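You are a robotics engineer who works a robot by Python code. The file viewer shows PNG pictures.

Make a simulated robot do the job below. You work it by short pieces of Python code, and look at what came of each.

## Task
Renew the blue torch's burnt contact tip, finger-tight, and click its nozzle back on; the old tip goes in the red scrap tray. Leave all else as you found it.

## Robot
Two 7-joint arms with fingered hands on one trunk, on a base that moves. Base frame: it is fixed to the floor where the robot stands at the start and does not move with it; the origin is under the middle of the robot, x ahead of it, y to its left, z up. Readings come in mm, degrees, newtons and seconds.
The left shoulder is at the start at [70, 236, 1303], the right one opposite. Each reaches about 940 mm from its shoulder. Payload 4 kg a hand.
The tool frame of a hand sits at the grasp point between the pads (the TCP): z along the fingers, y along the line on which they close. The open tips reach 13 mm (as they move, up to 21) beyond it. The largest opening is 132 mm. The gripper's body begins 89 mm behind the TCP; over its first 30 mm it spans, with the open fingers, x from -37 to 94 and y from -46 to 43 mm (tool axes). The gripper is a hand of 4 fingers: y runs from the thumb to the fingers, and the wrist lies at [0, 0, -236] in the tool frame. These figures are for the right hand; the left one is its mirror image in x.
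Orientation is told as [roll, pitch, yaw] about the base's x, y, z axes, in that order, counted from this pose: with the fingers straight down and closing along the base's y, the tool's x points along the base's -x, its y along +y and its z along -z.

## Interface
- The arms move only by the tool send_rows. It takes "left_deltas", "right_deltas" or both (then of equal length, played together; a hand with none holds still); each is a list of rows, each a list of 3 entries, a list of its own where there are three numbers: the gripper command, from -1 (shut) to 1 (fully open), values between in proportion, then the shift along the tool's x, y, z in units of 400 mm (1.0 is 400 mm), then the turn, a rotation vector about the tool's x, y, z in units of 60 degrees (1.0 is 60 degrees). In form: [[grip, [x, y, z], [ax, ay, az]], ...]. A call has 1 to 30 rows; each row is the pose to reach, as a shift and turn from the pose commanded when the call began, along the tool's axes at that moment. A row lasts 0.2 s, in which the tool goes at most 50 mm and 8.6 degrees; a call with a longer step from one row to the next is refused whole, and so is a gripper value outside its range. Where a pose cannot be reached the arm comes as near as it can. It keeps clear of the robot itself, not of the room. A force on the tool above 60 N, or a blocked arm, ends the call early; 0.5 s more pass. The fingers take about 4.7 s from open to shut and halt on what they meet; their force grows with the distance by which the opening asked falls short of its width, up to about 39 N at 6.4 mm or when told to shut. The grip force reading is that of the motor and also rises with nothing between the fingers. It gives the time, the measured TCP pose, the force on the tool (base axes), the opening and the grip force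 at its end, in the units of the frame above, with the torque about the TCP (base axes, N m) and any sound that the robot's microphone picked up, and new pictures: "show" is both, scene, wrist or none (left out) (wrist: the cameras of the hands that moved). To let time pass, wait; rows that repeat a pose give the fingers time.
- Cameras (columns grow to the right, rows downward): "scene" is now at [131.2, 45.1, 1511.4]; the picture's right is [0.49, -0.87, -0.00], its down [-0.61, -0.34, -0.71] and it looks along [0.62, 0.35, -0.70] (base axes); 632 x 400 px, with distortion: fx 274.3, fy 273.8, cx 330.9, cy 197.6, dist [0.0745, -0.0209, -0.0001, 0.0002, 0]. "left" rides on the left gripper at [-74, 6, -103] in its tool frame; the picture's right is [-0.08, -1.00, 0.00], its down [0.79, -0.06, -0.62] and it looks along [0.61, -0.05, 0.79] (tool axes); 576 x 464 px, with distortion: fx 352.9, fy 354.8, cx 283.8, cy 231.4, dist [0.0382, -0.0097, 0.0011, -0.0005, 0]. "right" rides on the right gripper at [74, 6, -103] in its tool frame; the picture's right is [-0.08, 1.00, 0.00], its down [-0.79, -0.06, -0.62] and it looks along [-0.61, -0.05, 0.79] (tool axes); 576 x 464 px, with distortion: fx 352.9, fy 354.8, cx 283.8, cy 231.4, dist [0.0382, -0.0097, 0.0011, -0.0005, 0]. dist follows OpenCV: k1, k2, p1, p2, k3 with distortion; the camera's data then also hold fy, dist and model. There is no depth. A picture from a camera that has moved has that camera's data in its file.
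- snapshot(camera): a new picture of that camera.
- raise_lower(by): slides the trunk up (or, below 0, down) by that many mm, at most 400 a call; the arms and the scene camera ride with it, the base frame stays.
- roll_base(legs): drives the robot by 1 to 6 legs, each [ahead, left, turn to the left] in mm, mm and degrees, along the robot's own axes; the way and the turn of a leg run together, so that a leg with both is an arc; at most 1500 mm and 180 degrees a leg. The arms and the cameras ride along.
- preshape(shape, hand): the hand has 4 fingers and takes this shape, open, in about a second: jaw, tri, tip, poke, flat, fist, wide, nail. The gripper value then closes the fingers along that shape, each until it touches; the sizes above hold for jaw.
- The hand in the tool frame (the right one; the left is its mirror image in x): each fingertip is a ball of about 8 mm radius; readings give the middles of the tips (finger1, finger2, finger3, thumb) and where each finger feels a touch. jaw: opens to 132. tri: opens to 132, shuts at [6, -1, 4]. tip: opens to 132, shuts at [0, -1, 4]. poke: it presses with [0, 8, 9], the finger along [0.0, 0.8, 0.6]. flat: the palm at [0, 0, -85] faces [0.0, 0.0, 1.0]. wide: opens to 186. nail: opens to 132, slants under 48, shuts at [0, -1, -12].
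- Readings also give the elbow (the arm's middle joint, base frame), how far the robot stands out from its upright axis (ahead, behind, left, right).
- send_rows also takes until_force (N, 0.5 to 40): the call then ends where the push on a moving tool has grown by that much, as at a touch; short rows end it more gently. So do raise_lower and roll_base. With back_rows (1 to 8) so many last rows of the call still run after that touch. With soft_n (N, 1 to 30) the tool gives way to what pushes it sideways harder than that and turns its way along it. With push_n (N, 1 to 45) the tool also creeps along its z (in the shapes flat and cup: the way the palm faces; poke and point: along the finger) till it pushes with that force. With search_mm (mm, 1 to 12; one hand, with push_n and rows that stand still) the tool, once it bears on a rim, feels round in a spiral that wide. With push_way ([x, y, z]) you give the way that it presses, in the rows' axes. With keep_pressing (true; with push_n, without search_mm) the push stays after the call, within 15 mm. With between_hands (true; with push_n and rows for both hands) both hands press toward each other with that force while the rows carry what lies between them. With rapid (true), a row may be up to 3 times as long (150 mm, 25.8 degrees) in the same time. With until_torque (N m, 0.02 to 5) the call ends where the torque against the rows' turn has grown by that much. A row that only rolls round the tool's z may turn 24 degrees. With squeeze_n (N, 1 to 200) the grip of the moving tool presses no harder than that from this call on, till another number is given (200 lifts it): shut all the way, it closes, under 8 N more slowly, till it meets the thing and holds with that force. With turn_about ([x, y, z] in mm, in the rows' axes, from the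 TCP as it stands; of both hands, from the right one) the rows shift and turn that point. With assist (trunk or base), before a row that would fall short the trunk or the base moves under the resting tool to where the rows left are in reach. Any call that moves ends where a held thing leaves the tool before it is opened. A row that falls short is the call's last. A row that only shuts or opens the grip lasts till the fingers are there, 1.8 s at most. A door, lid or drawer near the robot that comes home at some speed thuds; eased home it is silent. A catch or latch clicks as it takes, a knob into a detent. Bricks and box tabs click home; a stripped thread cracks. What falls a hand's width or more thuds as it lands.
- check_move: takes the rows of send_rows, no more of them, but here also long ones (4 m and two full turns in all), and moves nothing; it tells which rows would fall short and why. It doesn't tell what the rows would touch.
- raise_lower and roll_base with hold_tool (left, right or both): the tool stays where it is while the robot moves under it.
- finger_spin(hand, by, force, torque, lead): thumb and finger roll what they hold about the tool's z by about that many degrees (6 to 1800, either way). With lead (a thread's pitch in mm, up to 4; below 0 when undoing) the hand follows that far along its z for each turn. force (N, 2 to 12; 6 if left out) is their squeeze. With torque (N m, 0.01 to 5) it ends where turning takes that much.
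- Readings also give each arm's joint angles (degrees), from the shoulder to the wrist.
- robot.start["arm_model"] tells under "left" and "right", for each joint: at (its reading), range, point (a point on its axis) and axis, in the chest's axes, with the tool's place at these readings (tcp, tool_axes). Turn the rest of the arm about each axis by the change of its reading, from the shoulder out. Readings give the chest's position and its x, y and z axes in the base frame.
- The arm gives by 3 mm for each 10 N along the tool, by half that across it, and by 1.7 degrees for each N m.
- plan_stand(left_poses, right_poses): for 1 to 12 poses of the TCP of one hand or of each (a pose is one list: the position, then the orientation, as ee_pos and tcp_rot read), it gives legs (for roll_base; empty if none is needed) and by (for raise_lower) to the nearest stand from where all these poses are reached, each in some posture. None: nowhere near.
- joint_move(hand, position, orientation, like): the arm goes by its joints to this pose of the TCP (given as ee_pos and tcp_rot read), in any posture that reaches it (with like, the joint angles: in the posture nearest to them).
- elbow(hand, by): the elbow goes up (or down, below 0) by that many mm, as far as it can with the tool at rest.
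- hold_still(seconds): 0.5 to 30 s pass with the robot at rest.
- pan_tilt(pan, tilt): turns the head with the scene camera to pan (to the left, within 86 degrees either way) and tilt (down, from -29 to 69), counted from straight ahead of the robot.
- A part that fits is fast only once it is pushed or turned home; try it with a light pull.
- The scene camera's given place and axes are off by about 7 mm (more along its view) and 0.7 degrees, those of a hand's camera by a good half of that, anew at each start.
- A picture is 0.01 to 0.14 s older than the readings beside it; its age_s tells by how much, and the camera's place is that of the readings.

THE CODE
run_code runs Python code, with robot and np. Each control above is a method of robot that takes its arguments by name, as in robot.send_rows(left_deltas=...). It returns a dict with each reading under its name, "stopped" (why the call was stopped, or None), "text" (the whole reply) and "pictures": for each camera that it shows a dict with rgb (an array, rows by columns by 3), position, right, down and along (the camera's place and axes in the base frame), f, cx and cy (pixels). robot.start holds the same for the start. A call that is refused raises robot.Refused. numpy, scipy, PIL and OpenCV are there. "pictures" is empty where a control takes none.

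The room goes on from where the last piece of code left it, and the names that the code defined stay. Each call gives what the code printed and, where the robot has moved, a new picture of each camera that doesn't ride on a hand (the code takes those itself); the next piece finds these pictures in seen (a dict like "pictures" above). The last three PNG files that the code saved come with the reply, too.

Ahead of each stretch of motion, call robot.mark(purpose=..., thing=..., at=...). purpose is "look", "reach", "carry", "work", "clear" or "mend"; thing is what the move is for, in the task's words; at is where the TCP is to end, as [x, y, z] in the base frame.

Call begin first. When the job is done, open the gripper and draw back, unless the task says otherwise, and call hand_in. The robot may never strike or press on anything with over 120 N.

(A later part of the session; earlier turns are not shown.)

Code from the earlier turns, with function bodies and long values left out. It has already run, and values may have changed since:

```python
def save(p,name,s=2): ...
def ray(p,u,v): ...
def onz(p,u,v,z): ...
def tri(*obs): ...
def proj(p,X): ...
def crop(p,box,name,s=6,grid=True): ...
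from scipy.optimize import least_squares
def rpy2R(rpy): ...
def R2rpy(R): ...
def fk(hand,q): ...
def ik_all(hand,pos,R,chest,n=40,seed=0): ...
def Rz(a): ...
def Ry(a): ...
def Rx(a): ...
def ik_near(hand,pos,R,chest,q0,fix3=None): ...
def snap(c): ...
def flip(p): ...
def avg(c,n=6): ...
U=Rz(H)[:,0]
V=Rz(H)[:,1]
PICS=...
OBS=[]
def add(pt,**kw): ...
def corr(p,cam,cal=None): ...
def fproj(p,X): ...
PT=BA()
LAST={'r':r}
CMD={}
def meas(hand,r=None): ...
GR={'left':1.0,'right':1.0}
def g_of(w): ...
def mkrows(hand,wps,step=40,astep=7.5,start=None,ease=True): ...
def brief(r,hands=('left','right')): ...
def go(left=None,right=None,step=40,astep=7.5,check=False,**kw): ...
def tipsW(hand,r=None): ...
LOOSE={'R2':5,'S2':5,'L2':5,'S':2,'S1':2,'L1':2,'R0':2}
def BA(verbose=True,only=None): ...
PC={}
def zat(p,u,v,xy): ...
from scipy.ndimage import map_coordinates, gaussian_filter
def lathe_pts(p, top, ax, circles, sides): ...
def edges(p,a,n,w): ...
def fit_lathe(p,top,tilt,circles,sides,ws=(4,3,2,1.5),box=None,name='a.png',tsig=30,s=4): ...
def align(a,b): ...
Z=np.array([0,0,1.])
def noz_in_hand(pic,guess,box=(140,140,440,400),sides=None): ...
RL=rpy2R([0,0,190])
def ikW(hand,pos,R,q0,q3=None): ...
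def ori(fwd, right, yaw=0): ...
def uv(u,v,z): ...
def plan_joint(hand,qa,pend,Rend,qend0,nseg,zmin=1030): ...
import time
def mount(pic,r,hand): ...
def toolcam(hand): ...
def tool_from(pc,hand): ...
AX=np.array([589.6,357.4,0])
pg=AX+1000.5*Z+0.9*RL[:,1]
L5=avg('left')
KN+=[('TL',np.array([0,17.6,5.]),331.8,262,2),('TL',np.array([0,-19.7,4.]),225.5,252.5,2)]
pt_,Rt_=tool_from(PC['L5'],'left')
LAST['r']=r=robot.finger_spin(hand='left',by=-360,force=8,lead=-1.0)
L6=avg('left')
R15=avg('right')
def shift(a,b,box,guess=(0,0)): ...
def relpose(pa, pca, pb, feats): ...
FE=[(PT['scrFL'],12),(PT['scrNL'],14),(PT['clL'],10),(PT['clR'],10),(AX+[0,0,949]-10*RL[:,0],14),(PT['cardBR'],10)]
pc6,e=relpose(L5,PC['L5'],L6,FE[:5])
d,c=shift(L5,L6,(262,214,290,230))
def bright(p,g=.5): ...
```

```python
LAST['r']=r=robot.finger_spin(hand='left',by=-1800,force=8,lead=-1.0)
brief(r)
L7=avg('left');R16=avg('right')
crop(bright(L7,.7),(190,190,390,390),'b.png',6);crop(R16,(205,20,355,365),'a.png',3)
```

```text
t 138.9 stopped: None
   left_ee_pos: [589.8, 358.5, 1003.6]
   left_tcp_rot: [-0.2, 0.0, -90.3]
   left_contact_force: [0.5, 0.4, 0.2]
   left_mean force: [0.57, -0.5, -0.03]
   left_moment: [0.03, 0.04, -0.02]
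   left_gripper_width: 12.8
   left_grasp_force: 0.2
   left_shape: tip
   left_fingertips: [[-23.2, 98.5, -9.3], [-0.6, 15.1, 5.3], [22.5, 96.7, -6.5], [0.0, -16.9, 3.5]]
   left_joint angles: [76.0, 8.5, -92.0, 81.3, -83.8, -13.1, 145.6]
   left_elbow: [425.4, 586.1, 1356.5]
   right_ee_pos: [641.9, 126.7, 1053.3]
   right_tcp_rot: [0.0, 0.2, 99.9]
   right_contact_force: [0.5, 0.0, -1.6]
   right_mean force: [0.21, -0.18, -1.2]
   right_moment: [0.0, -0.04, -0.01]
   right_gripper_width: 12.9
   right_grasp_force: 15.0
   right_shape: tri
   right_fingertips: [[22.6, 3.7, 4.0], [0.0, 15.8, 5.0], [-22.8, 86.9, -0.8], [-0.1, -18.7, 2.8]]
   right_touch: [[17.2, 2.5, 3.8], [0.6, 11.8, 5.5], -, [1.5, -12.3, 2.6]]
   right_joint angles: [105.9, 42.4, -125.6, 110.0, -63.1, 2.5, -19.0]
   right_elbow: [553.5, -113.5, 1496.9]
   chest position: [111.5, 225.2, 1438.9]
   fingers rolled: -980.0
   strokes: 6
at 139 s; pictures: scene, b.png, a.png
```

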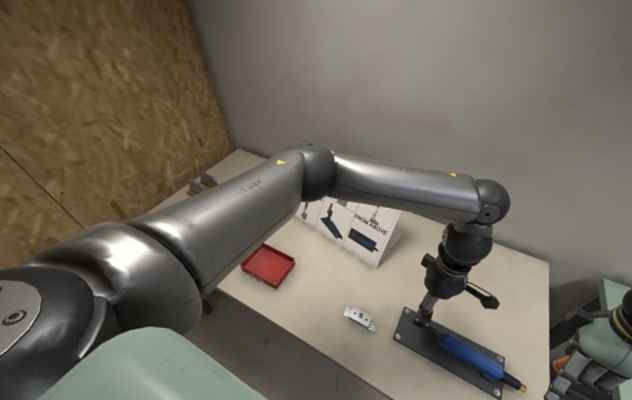

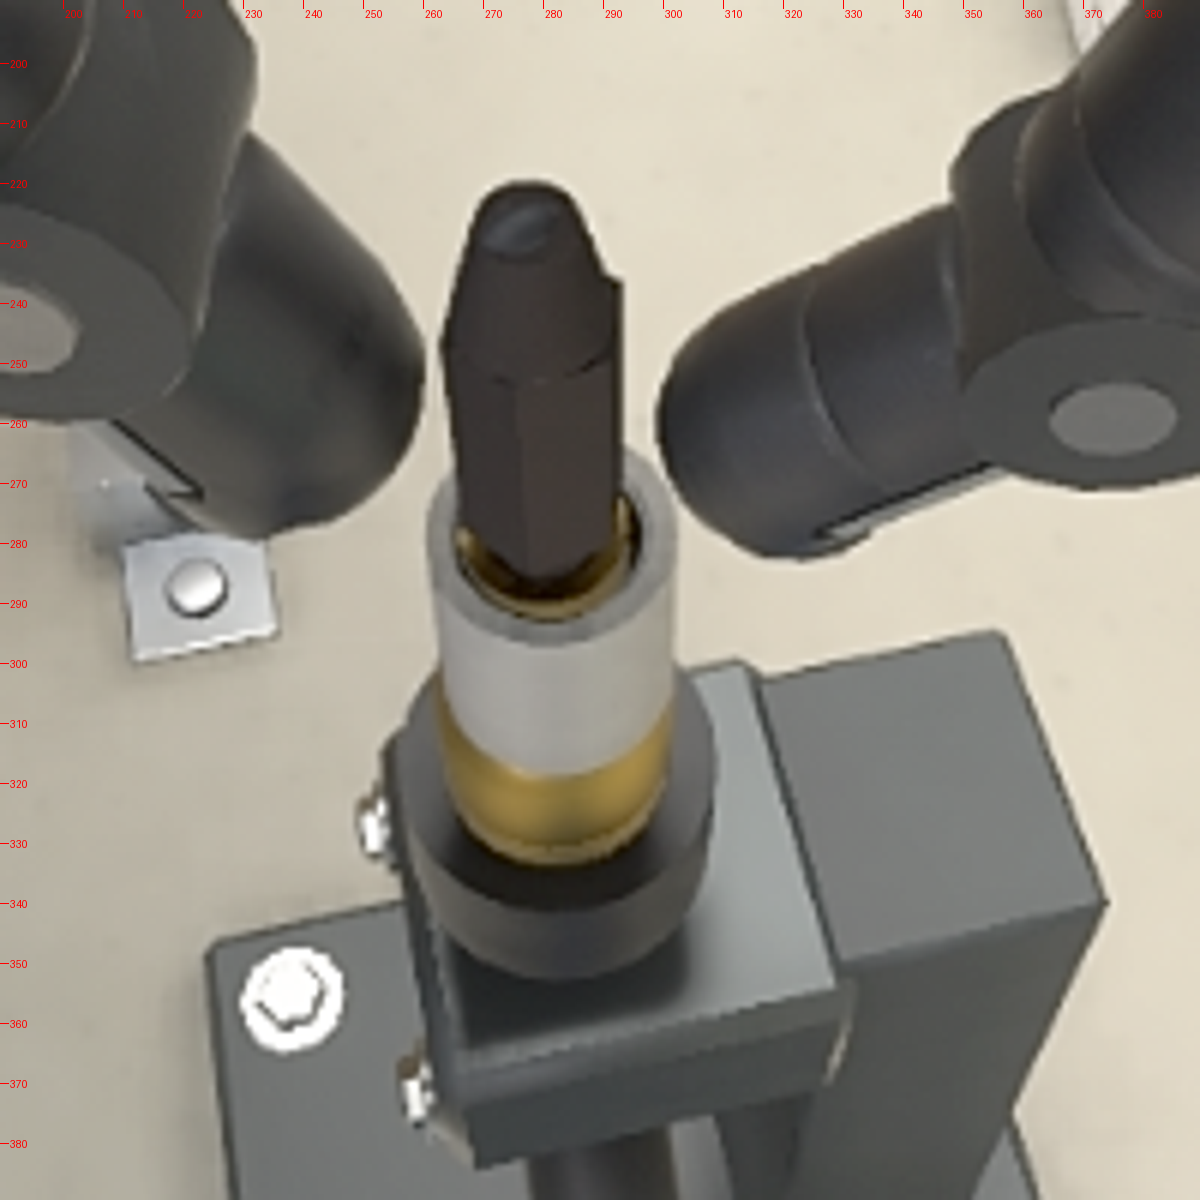

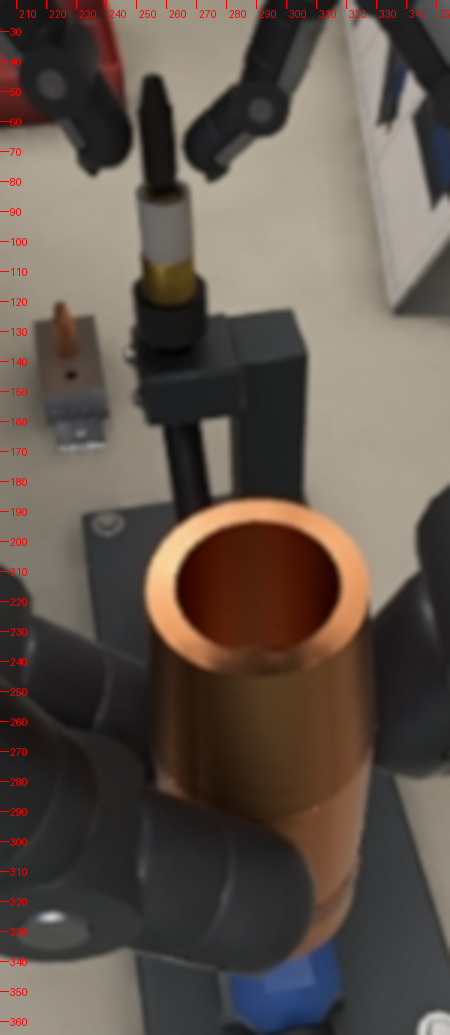

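```python
LAST['r']=r=robot.finger_spin(hand='left',by=-1440,force=8,lead=-1.0)
brief(r,('left',))
L8=avg('left');R17=avg('right')
crop(bright(L8,.7),(190,190,390,390),'b.png',6);crop(R17,(205,10,315,150),'a.png',7)
```

```text
t 154.0 stopped: it has come off its thread and is still held
   left_ee_pos: [589.3, 358.9, 1007.8]
   left_tcp_rot: [-0.2, 0.2, -90.2]
   left_contact_force: [-0.7, -0.4, 0.0]
   left_moment: [0.0, 0.01, 0.01]
   left_gripper_width: 3.7
   left_grasp_force: 7.7
   left_shape: tip
   left_fingertips: [[-23.2, 77.9, 3.9], [1.0, 9.9, 6.2], [23.2, 78.1, 5.2], [0.3, -12.0, 2.7]]
   left_touch: [-, [0.5, 4.7, 5.0], -, [0.7, -4.9, 4.0]]
   left_joint angles: [79.6, 8.4, -96.1, 83.0, -81.3, -9.5, 147.8]
   left_elbow: [426.0, 585.0, 1374.2]
   chest position: [110.1, 225.3, 1437.8]
   fingers rolled: -180.0
   strokes: 2
   stopped: it has come off its thread and is still held
at 154 s; pictures: scene, b.png, a.png
```

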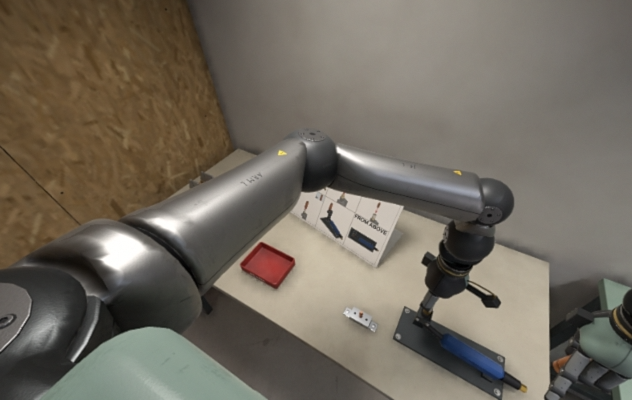

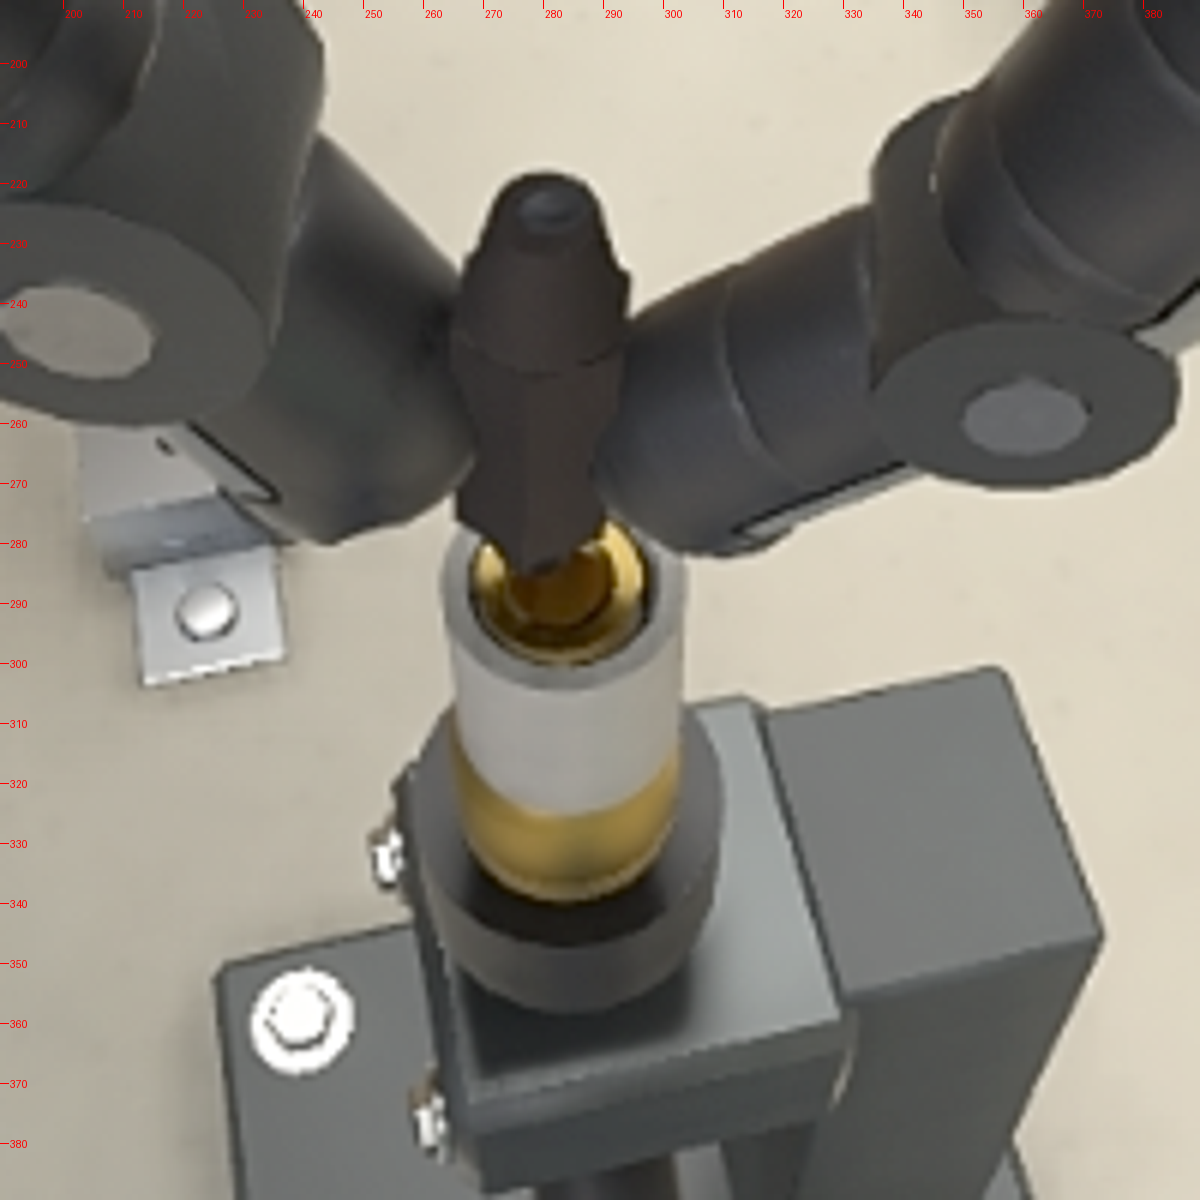

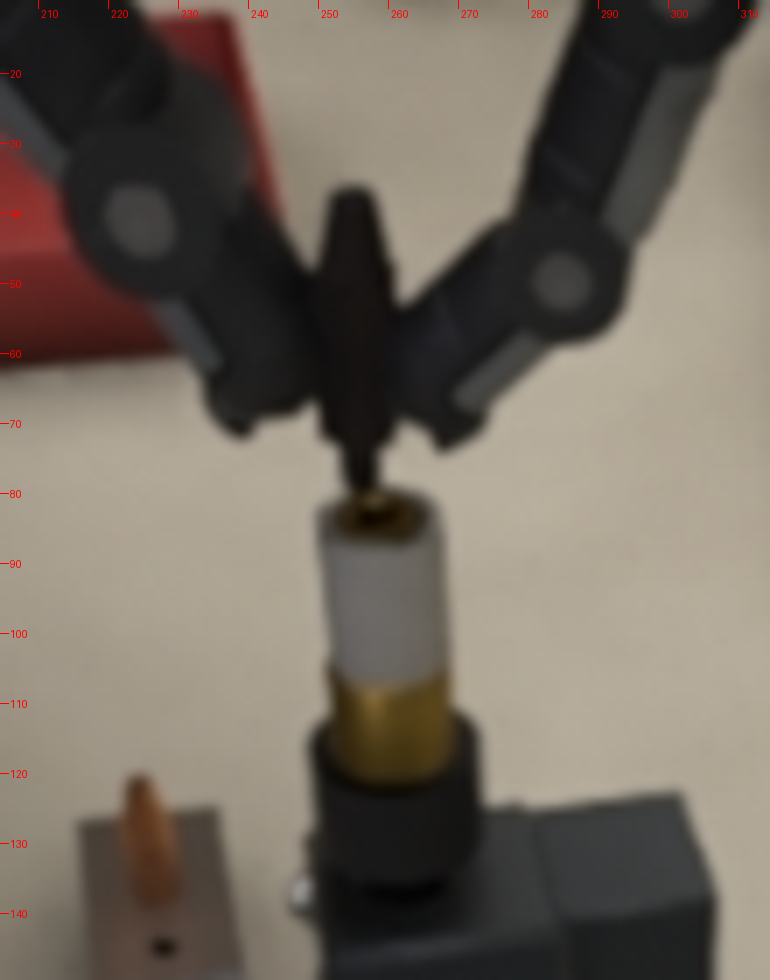

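```python
S5=avg('scene',2)
cs=[onz(PC['R11'],*q,835) for q in [(190.5,17.5),(239,14),(246,43.5),(191.5,48.3)]]
print([np.round([c@U,c@V]) for c in cs]); cs2=[onz(PC['S2'],*q,835) for q in [(261.5,242),(295,258.7),(276,285.5),(240.7,265)]];print([np.round([c@U,c@V]) for c in cs2])
print('tray foot',zat(PC['R11'],247,59.5,cs[2]))
TR=np.mean(cs2,0); RT=rpy2R([0,0,196.5]); pd=TR-22*V; pd[2]=842; print(pd)
robot.mark(purpose='carry',thing='burnt contact tip',at=pd.tolist())
p,R=meas('left'); GR['left']=-1
wp=[(p+[0,0,22],None,-1,11),(p+70*V+[0,0,22],rpy2R([0,0,255]),-1,35),(pd+[0,0,75]-40*V,RT,-1,45),(pd+[0,0,25],RT,-1,25)]
go(left=wp,check=True)
r=go(left=wp,squeeze_n=8)
L9=avg('left');save(L9,'left.png')
```

```text
[array([580., 738.]), array([685., 737.]), array([685., 595.]), array([579., 595.])]
[array([685., 743.]), array([686., 600.]), array([579., 597.]), array([581., 743.])]
tray foot (np.float64(804.3), 1.3)
[421.0985814  802.60484457 842.        ]
16 every row is in reach
left fingertips at the last pose, as now bent (base frame): [[423.0, 720.0, 863.0], [425.0, 792.0, 860.0], [467.0, 733.0, 863.0], [419.0, 813.0, 863.0]]
t 157.8 stopped: None
   left_ee_pos: [420.6, 803.7, 866.8]
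   left_tcp_rot: [0.1, 0.3, -163.2]
   left_contact_force: [0.6, -0.4, 0.6]
   left_moment: [0.0, 0.03, -0.03]
   left_gripper_width: 3.7
   left_grasp_force: 8.3
   left_shape: tip
   left_fingertips: [[-23.2, 77.9, 3.9], [1.0, 9.9, 6.2], [23.2, 78.1, 5.2], [0.3, -12.0, 2.7]]
   left_touch: [-, [0.3, 4.7, 4.6], -, [-0.2, -5.0, 3.8]]
   left_joint angles: [78.0, 58.7, -123.6, 81.0, -45.2, 0.0, 24.6]
   left_elbow: [214.0, 798.2, 1377.8]
   left joints allow a turn about the tool's z of: [200.0, -160.0]
   chest position: [109.4, 227.5, 1439.1]
at 158 s; pictures: scene, left.png
```

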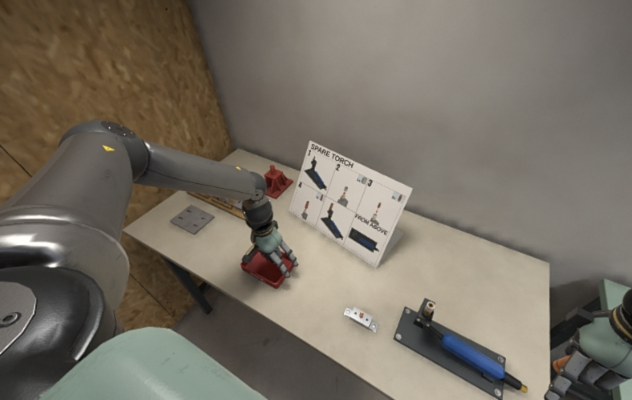

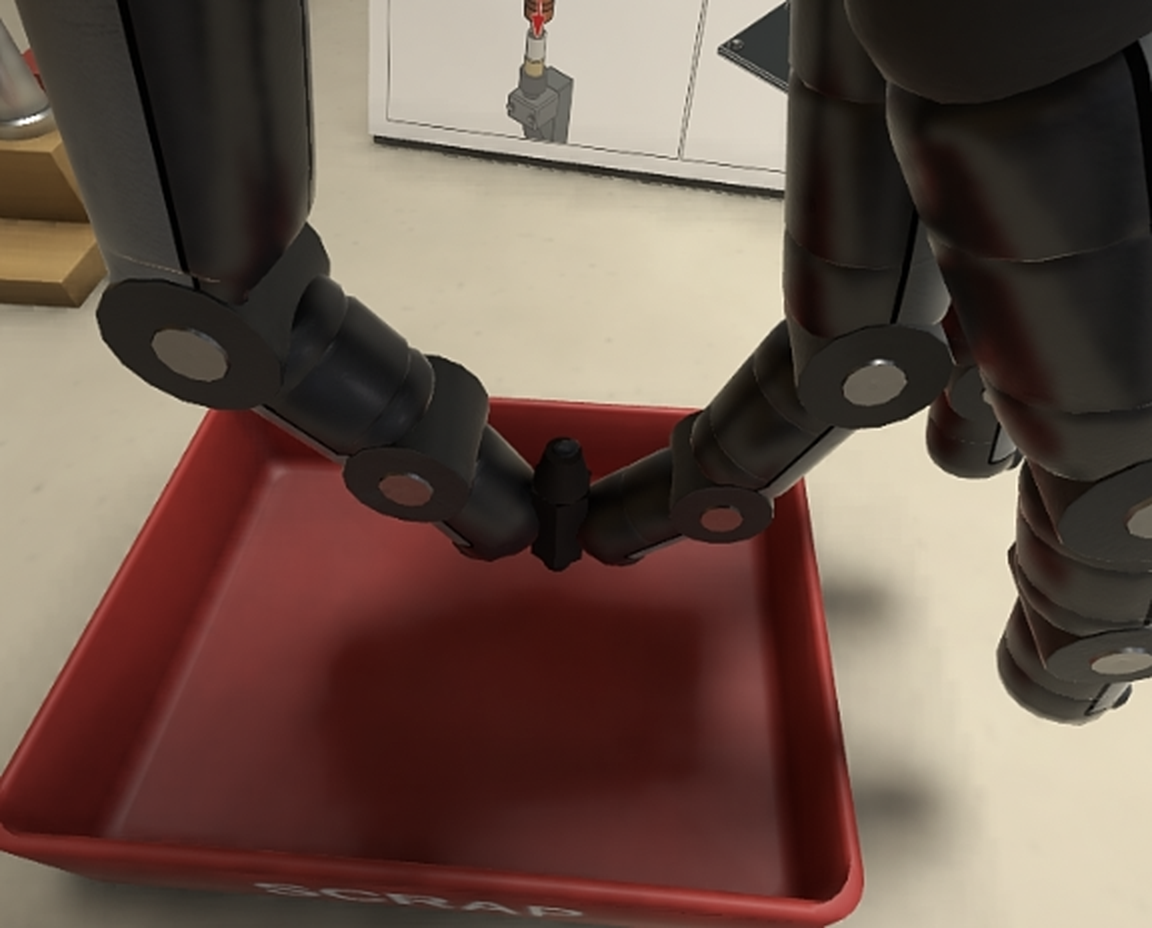

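```python
pd[2]=840
r=go(left=[(pd,RT,-1,9),(pd,RT,g_of(24))])
N=PT['newtop'].copy(); print(N)
robot.mark(purpose='reach',thing='new contact tip',at=[N[0],N[1],837])
if not r['stopped']:
    pn=np.r_[N[:2],0]+0.9*RT[:,1]
    L10=avg('left',1)
    r=go(left=[(pd+[0,0,40],RT,g_of(24),20),(pn+885*Z+40*V,RT,g_of(20),45),(pn+874*Z,RT,g_of(20),15)])
    time.sleep(1.5)
    L11=avg('left');R18=avg('right')
    crop(L11,(190,200,390,400),'b.png',6);crop(R18,(170,5,300,205),'a.png',6)
```

```text
t 160.9 stopped: None
   left_ee_pos: [423.0, 800.6, 840.0]
   left_tcp_rot: [0.2, 0.2, -163.7]
   left_contact_force: [-0.2, -0.7, 0.7]
   left_moment: [0.0, 0.02, -0.01]
   left_gripper_width: 23.4
   left_grasp_force: 0.1
   left_shape: tip
   left_fingertips: [[-22.8, 102.3, -12.4], [0.4, 19.9, 6.2], [23.5, 97.7, -7.2], [0.2, -22.0, 3.4]]
   left_joint angles: [73.9, 55.9, -123.3, 76.7, -42.2, 0.8, 23.9]
   left_elbow: [224.6, 791.9, 1363.6]
   left joints allow a turn about the tool's z of: [200.0, -160.0]
   chest position: [109.6, 227.6, 1439.1]
[507.7187119  489.78766447 847.40413268]
t 164.4 stopped: None
   left_ee_pos: [509.1, 488.9, 872.6]
   left_tcp_rot: [0.1, 0.2, -163.7]
   left_contact_force: [-0.2, -0.6, -0.3]
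   left_moment: [-0.01, -0.01, 0.01]
   left_gripper_width: 18.7
   left_grasp_force: 0.0
   left_shape: tip
   left_fingertips: [[-23.4, 101.5, -10.0], [0.1, 18.6, 5.1], [23.2, 103.6, -12.7], [-0.5, -18.8, 3.9]]
   left_joint angles: [72.8, 27.4, -113.0, 91.5, -58.9, -16.3, 62.7]
   left_elbow: [362.6, 686.1, 1333.0]
   left joints allow a turn about the tool's z of: [250.0, -120.0]
   chest position: [111.1, 225.9, 1439.6]
at 164 s; pictures: scene, b.png, a.png
```

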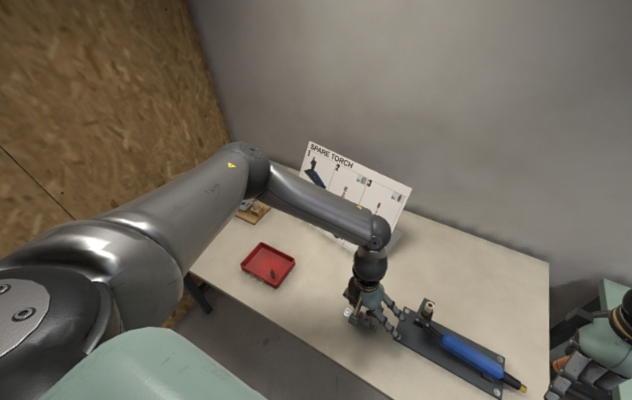

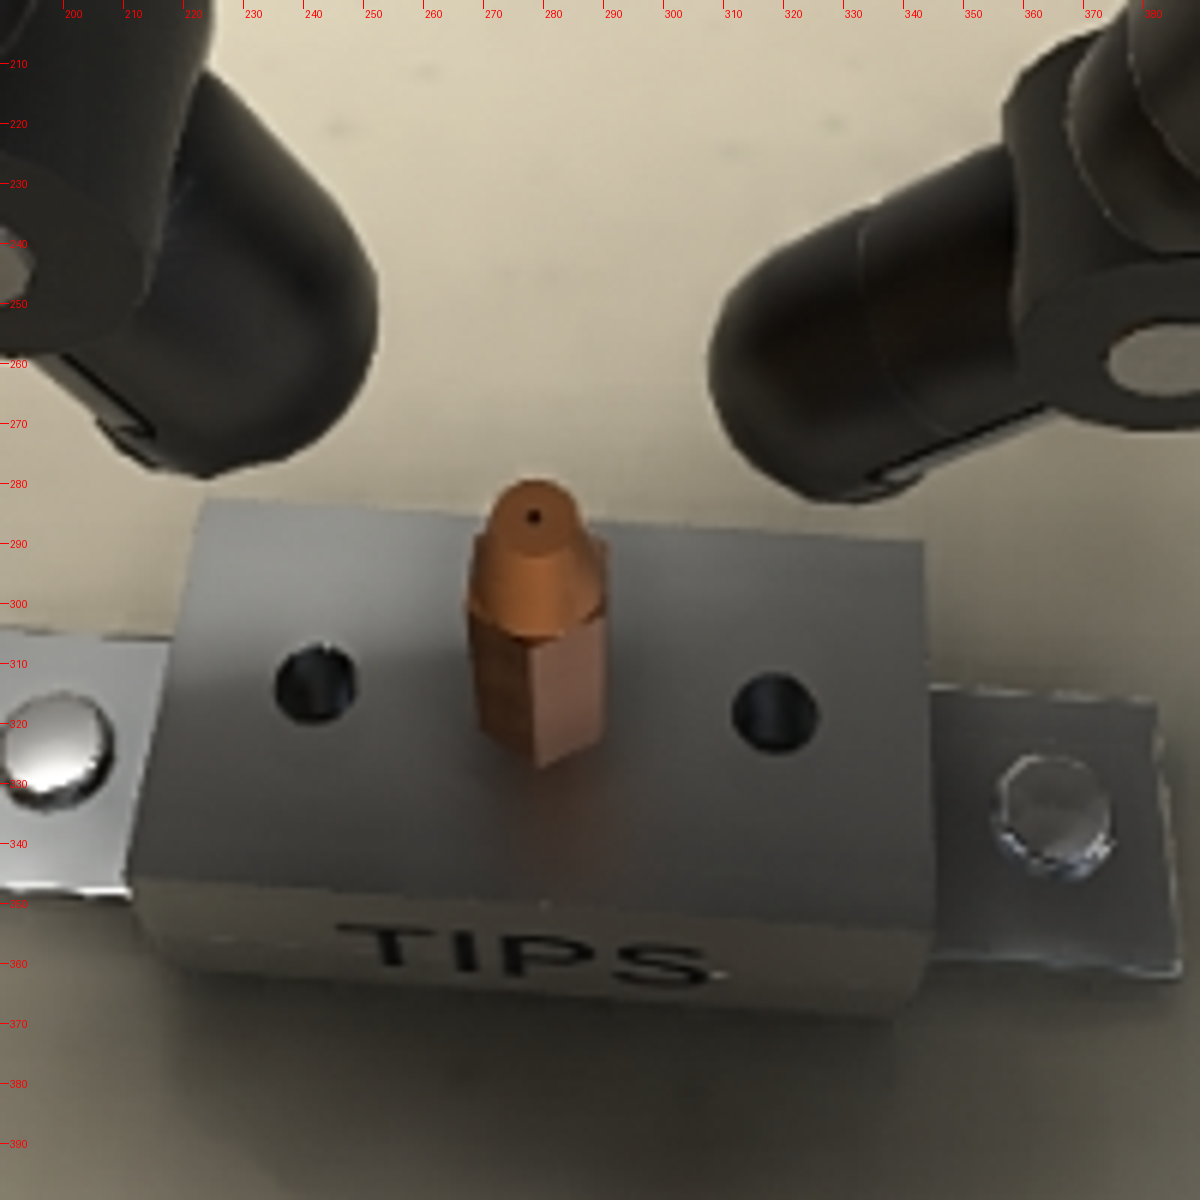

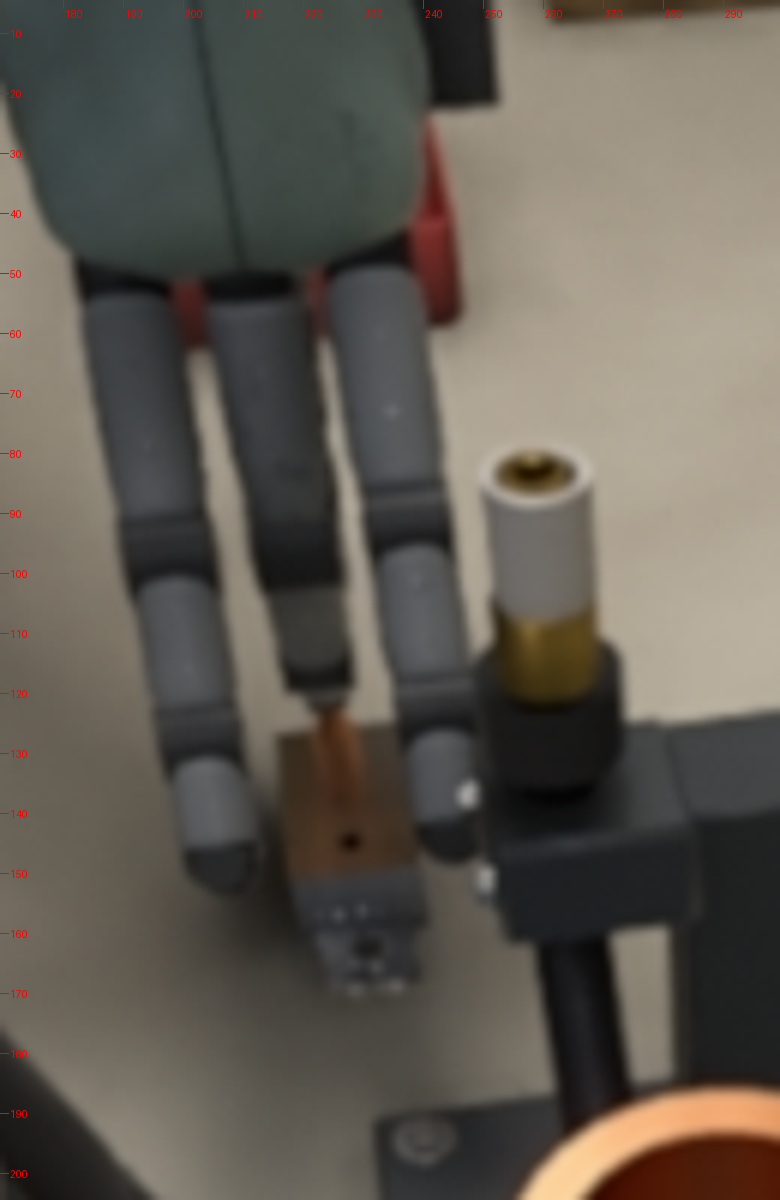

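```python
PICS['L11']=(L11,'left');LOOSE['L11']=1.6;PICS['L8']=(L8,'left');LOOSE['L8']=1.6;PICS['L7']=(L7,'left');LOOSE['L7']=1.6
add('newtop',L11=(278.4,285.6,.3));add('holeL',L11=(242,313.5));add('holeR',L11=(318.7,318.3))
add('blkFL',L11=(223.3,282.7),L3=(281.8,416.3),R11=(217.3,128.8));add('blkFR',L11=(343.2,289.7),L3=(346,414))
OBS[:]=[o for o in OBS if not(o[0]=='blkFL' and o[1]=='R11')]; add('blkFL',R11=(237,126.5,.7))
add('scrNL',L7=(238.3,356),L8=(239.8,359.6));add('post',L7=(355.8,294.6,1),L8=(355.8,300.6,1))
add('clL',L7=(251.5,327,1.5),L8=(253.7,332,1.5));add('clR',L7=(258.3,372,1.5),L8=(260.5,376,1.5))
BA(only=['newtop','holeL','holeR','blkFL','blkFR','oldtop','sleevetop'])
pt_,Rt_=tool_from(PC['L11'],'left'); print(pt_,R2rpy(Rt_),CMD['left'][0])
print(Rt_.T@(PT['newtop']-pt_),Rt_.T@((PT['holeL']+PT['holeR'])/2-pt_))
c=PT['newtop']-5.5*RT[:,0]
print('hex top',zat(PC['L11'],278,307.5,c),'hex bottom',zat(PC['L11'],279.3,327.3,c))
```

```text
known TL [-4.  -2.3]
scene [-5.69  4.98 10.42 -0.47 -0.28 -0.1 ] [2.59 2.21 2.22 0.17 0.18 0.16]
left [ 4.19 -0.84  1.91  0.09 -0.06  0.05] [0.45 0.42 0.96 0.12 0.12 0.13]
right [ 0.9  -1.09  2.57  0.31 -0.27 -0.03] [0.44 0.43 0.87 0.11 0.11 0.13]
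blkFL [514.3 523.4 820.1] [0.7 0.7 1.4]
blkFR [530.8 465.9 822. ] [0.9 0.5 1.9]
holeL [502.9 507.6 819.6] [0.8 0.7 1.9]
holeR [513.  472.7 820.7] [0.6 0.5 1.2]
newtop [507.5 490.  848.9] [0.6 0.5 1.1]
oldtop [ 589.2  357.6 1013.3] [0.5 0.5 0.8]
sleevetop [589.5 358.1 983.4] [0.4 0.4 0.8]
cost 39.19922510673538
[508.51012036 489.4129791  873.64537876] [   0.17643202    0.32699732 -163.70785303] [507.97432571 488.92472671 874.        ]
[-0.93626104 -0.88260637 24.76816526] [-0.62035008 -1.0635479  53.49503523]
hex top (np.float64(840.5), -0.1) hex bottom (np.float64(820.6), -0.2)
at 164 s; pictures: none, as the robot has not moved
```

```python
CMD['left']=(pt_,RT)
pn=np.r_[PT['newtop'][:2],838.5]+0.9*RT[:,1]
r=go(left=[(pn+8*Z,RT,g_of(20),14),(pn,RT,g_of(20),4)])
L12=avg('left');R19=avg('right')
crop(L12,(190,190,390,390),'b.png',6);crop(R19,(170,65,300,205),'a.png',6)
```

```text
t 165.7 stopped: None
   left_ee_pos: [509.3, 486.9, 837.7]
   left_tcp_rot: [0.1, 0.2, -163.7]
   left_contact_force: [-1.1, -1.2, -0.1]
   left_moment: [0.02, 0.0, -0.01]
   left_gripper_width: 18.7
   left_grasp_force: 0.1
   left_shape: tip
   left_fingertips: [[-23.4, 101.5, -10.0], [0.1, 18.6, 5.1], [23.2, 103.6, -12.7], [-0.5, -18.8, 3.9]]
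   left_joint angles: [70.0, 25.0, -115.3, 86.0, -54.6, -16.1, 60.0]
   left_elbow: [362.1, 673.1, 1316.0]
   left joints allow a turn about the tool's z of: [250.0, -130.0]
   chest position: [111.1, 226.0, 1440.0]
at 166 s; pictures: scene, b.png, a.png
```

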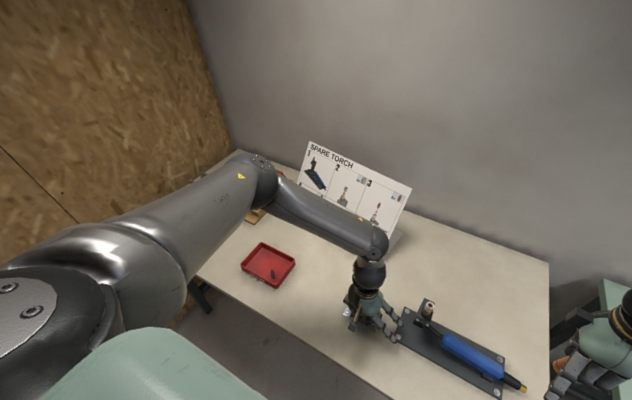

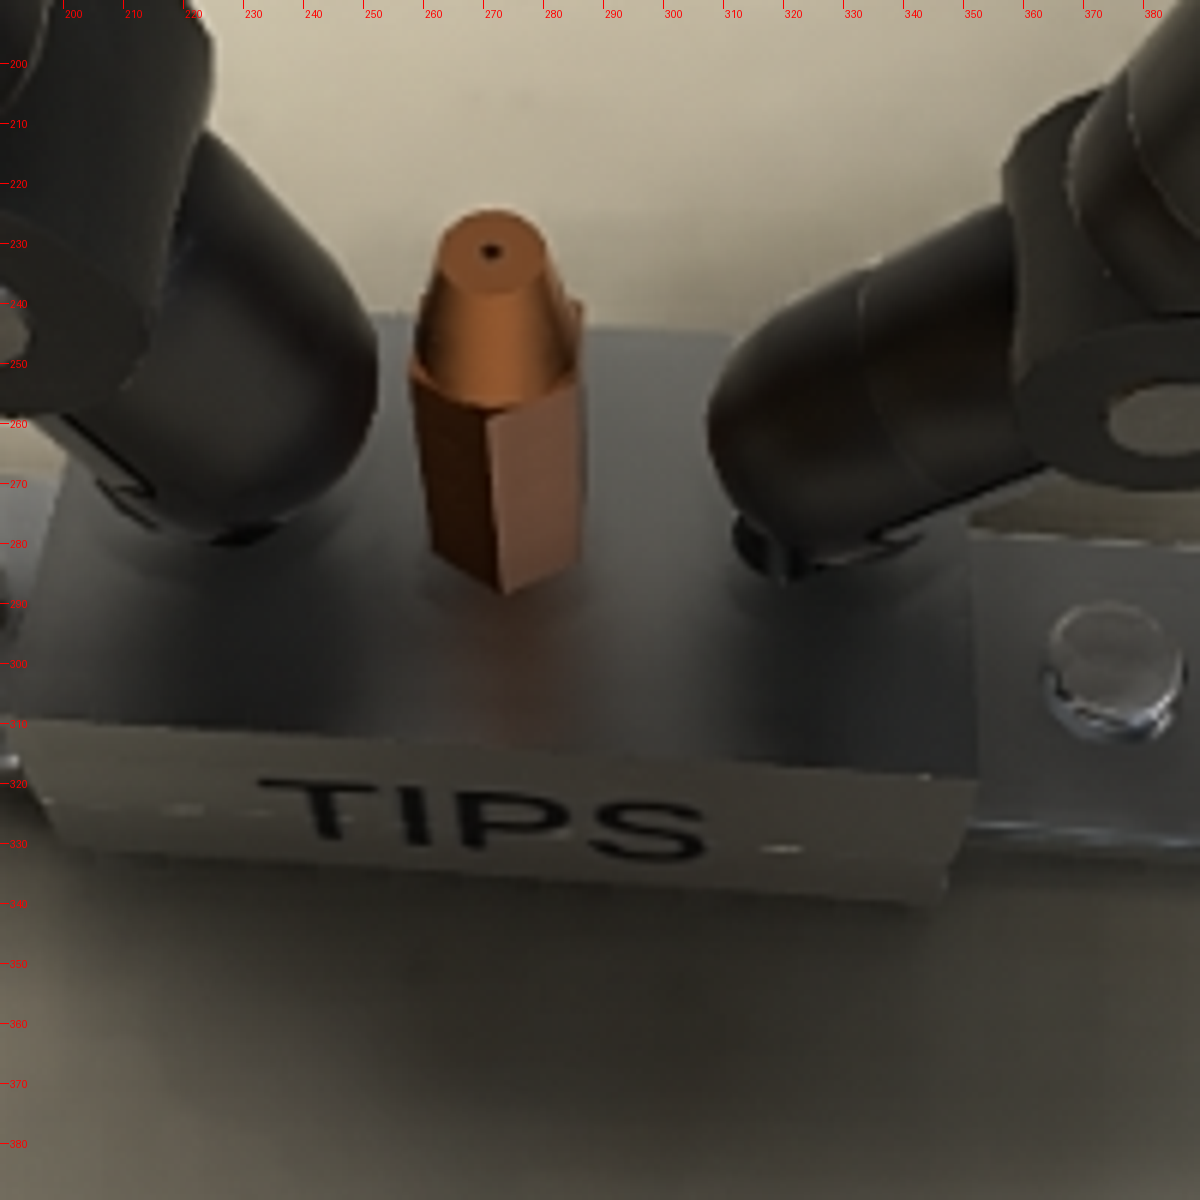

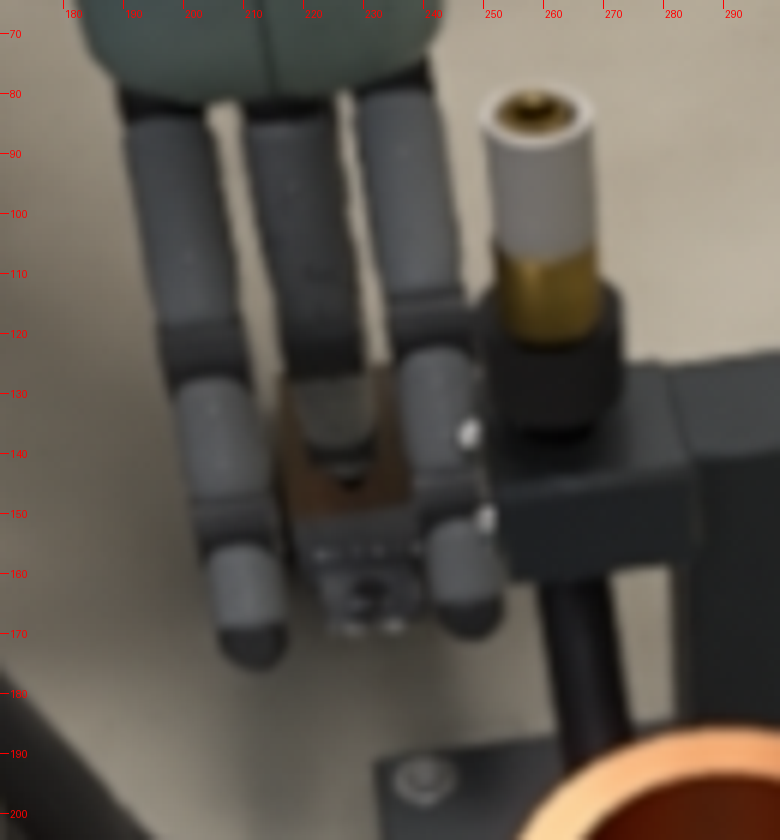

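```python
pn2=pn-1.8*RT[:,1]
r=go(left=[(pn2,RT,g_of(15))])
L13=avg('left')
crop(L13,(190,190,390,350),'b.png',6)
```

```text
t 166.3 stopped: None
   left_ee_pos: [508.8, 490.4, 839.3]
   left_tcp_rot: [0.1, 0.3, -163.7]
   left_contact_force: [-0.2, -0.4, 0.4]
   left_moment: [-0.01, 0.05, 0.02]
   left_gripper_width: 15.0
   left_grasp_force: 0.0
   left_shape: tip
   left_fingertips: [[-23.1, 100.7, -10.4], [0.3, 13.3, 4.2], [23.2, 102.2, -11.0], [-0.4, -16.0, 2.9]]
   left_joint angles: [70.0, 25.3, -115.3, 86.3, -54.5, -16.2, 59.9]
   left_elbow: [361.9, 673.6, 1318.5]
   left joints allow a turn about the tool's z of: [250.0, -130.0]
   chest position: [110.9, 226.1, 1440.0]
at 166 s; pictures: scene, b.png
```

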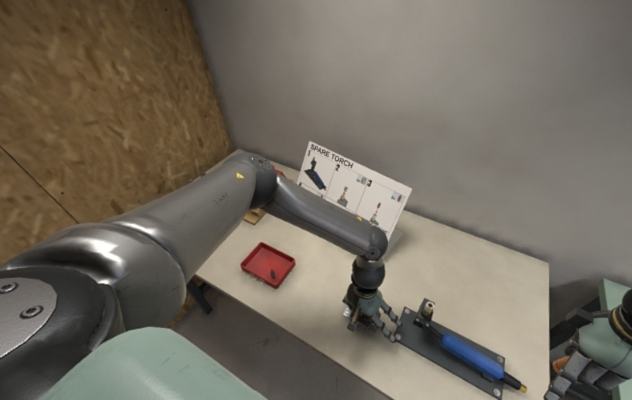

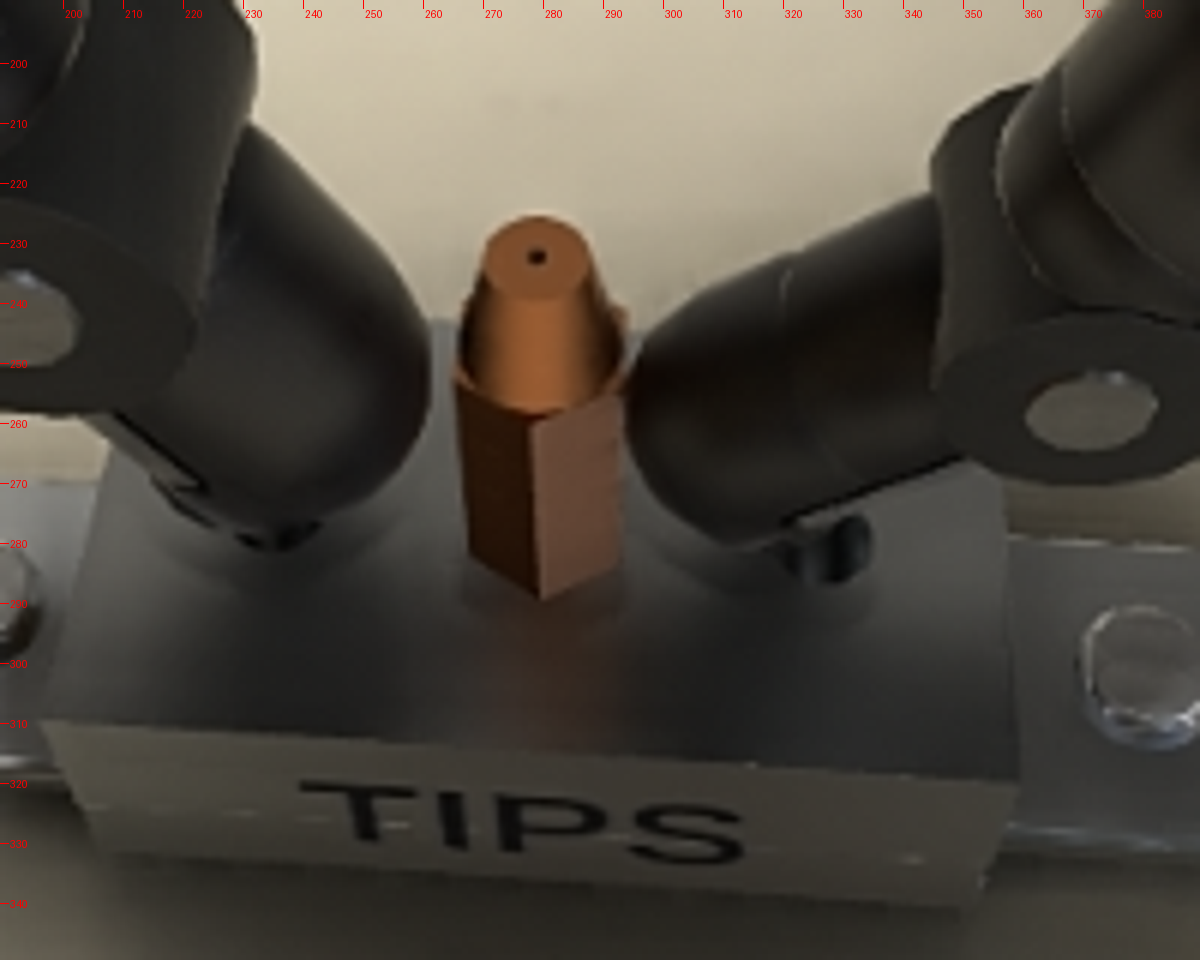

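```python
r=go(left=[(pn2,RT,-1),(pn2,RT,-1)],squeeze_n=8)
L14=avg('left')
crop(L14,(190,190,390,350),'b.png',6)
```

```text
t 167.8 stopped: None
   left_ee_pos: [508.8, 489.9, 839.3]
   left_tcp_rot: [0.1, 0.2, -163.7]
   left_contact_force: [-1.2, -0.5, -0.6]
   left_mean force: [-0.07, -0.16, 0.13]
   left_moment: [0.0, -0.02, 0.01]
   left_gripper_width: 5.7
   left_grasp_force: 8.0
   left_shape: tip
   left_fingertips: [[-23.4, 86.7, -0.6], [0.6, 10.3, 4.9], [23.0, 87.6, -0.7], [-0.3, -13.2, 2.7]]
   left_touch: [-, [0.0, 4.1, 5.4], -, [0.9, -5.2, 3.2]]
   left_joint angles: [70.0, 25.3, -115.3, 86.3, -54.5, -16.2, 59.9]
   left_elbow: [361.9, 673.6, 1318.5]
   left joints allow a turn about the tool's z of: [250.0, -130.0]
   chest position: [111.0, 225.9, 1440.0]
at 168 s; pictures: scene, b.png
```

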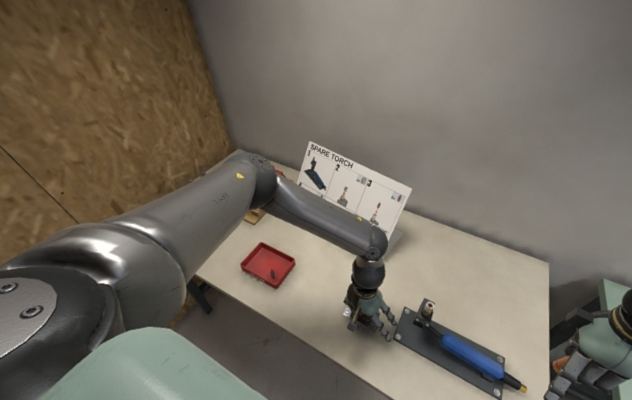

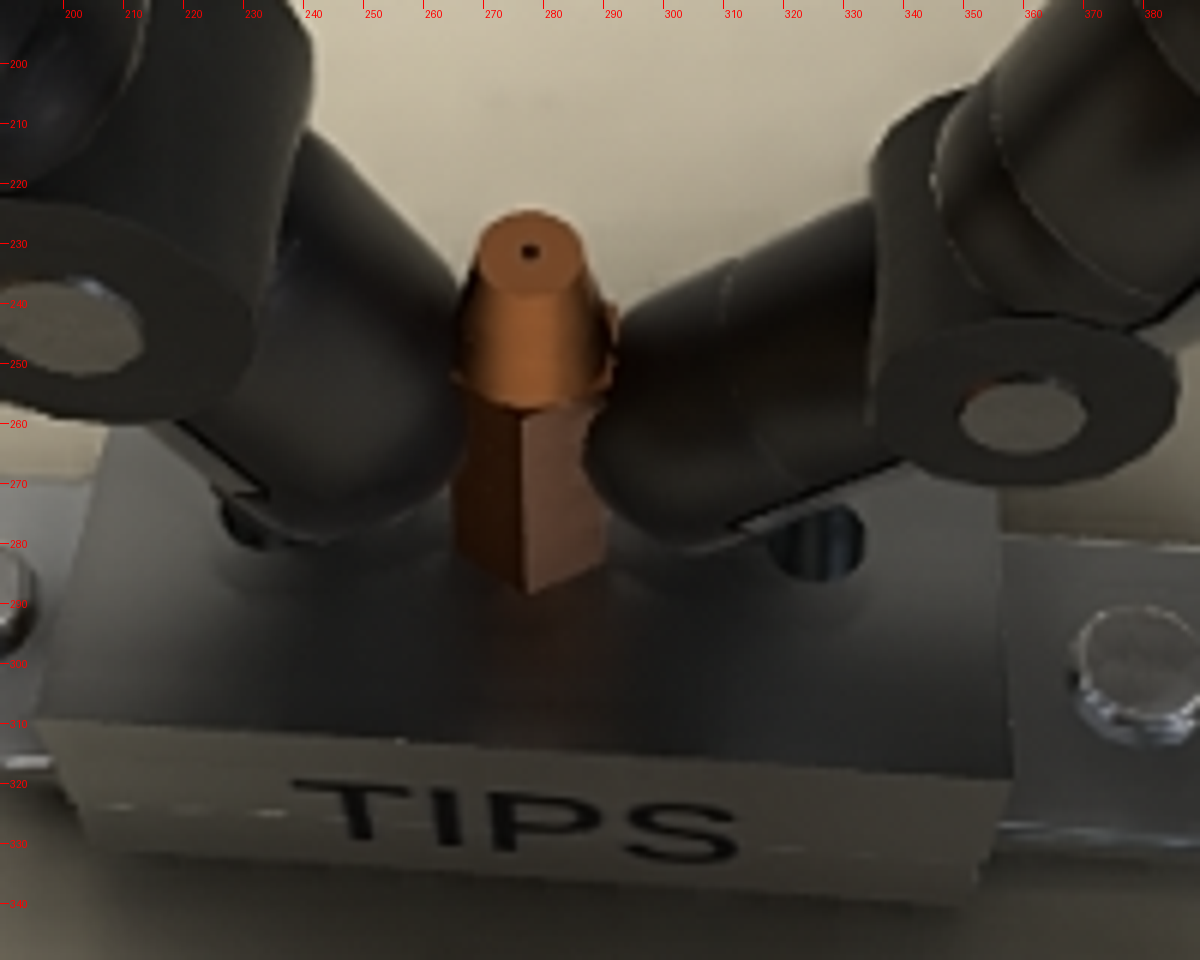

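```python
AX=np.array([589.3,357.7,0]); RI=rpy2R([0,0,245])
ph=AX+1016*Z+1.0*RI[:,1]
robot.mark(purpose='carry',thing='new contact tip',at=(AX+1005*Z).tolist())
wp=[(pn2+14*Z,RT,-1,7),(pn2+150*Z,rpy2R([0,0,222]),-1,40),(pn2+190*Z+(AX-pn2)*[.12,.12,0],rpy2R([0,0,229]),-1,45),(ph+14*Z+(pn2-AX)*[.1,.1,0],RI,-1,35),(ph+8*Z,RI,-1,10),(ph,RI,-1,4)]
go(left=wp,check=True)
r=go(left=wp)
time.sleep(1)
L15=avg('left');R20=avg('right')
crop(L15,(190,190,390,390),'b.png',6);crop(R20,(205,10,315,150),'a.png',8)
```

```text
15 every row is in reach
left fingertips at the last pose, as now bent (base frame): [[660.0, 298.0, 1018.0], [599.0, 352.0, 1012.0], [680.0, 339.0, 1018.0], [579.0, 361.0, 1014.0]]
t 171.9 stopped: None
   left_ee_pos: [589.9, 355.2, 1018.0]
   left_tcp_rot: [0.2, 0.1, -114.9]
   left_contact_force: [0.3, 0.1, 0.3]
   left_moment: [-0.01, 0.02, -0.01]
   left_gripper_width: 5.7
   left_grasp_force: 8.2
   left_shape: tip
   left_fingertips: [[-23.1, 77.7, 3.5], [0.6, 10.3, 4.9], [22.9, 78.5, 4.0], [-0.5, -12.0, 2.5]]
   left_touch: [-, [0.6, 4.3, 5.1], -, [0.1, -5.2, 3.0]]
   left_joint angles: [91.1, 6.3, -111.0, 87.6, -69.0, 1.5, 130.2]
   left_elbow: [443.6, 577.9, 1432.1]
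   left joints allow a turn about the tool's z of: [320.0, -50.0]
   chest position: [110.9, 225.4, 1436.9]
at 172 s; pictures: scene, b.png, a.png
```

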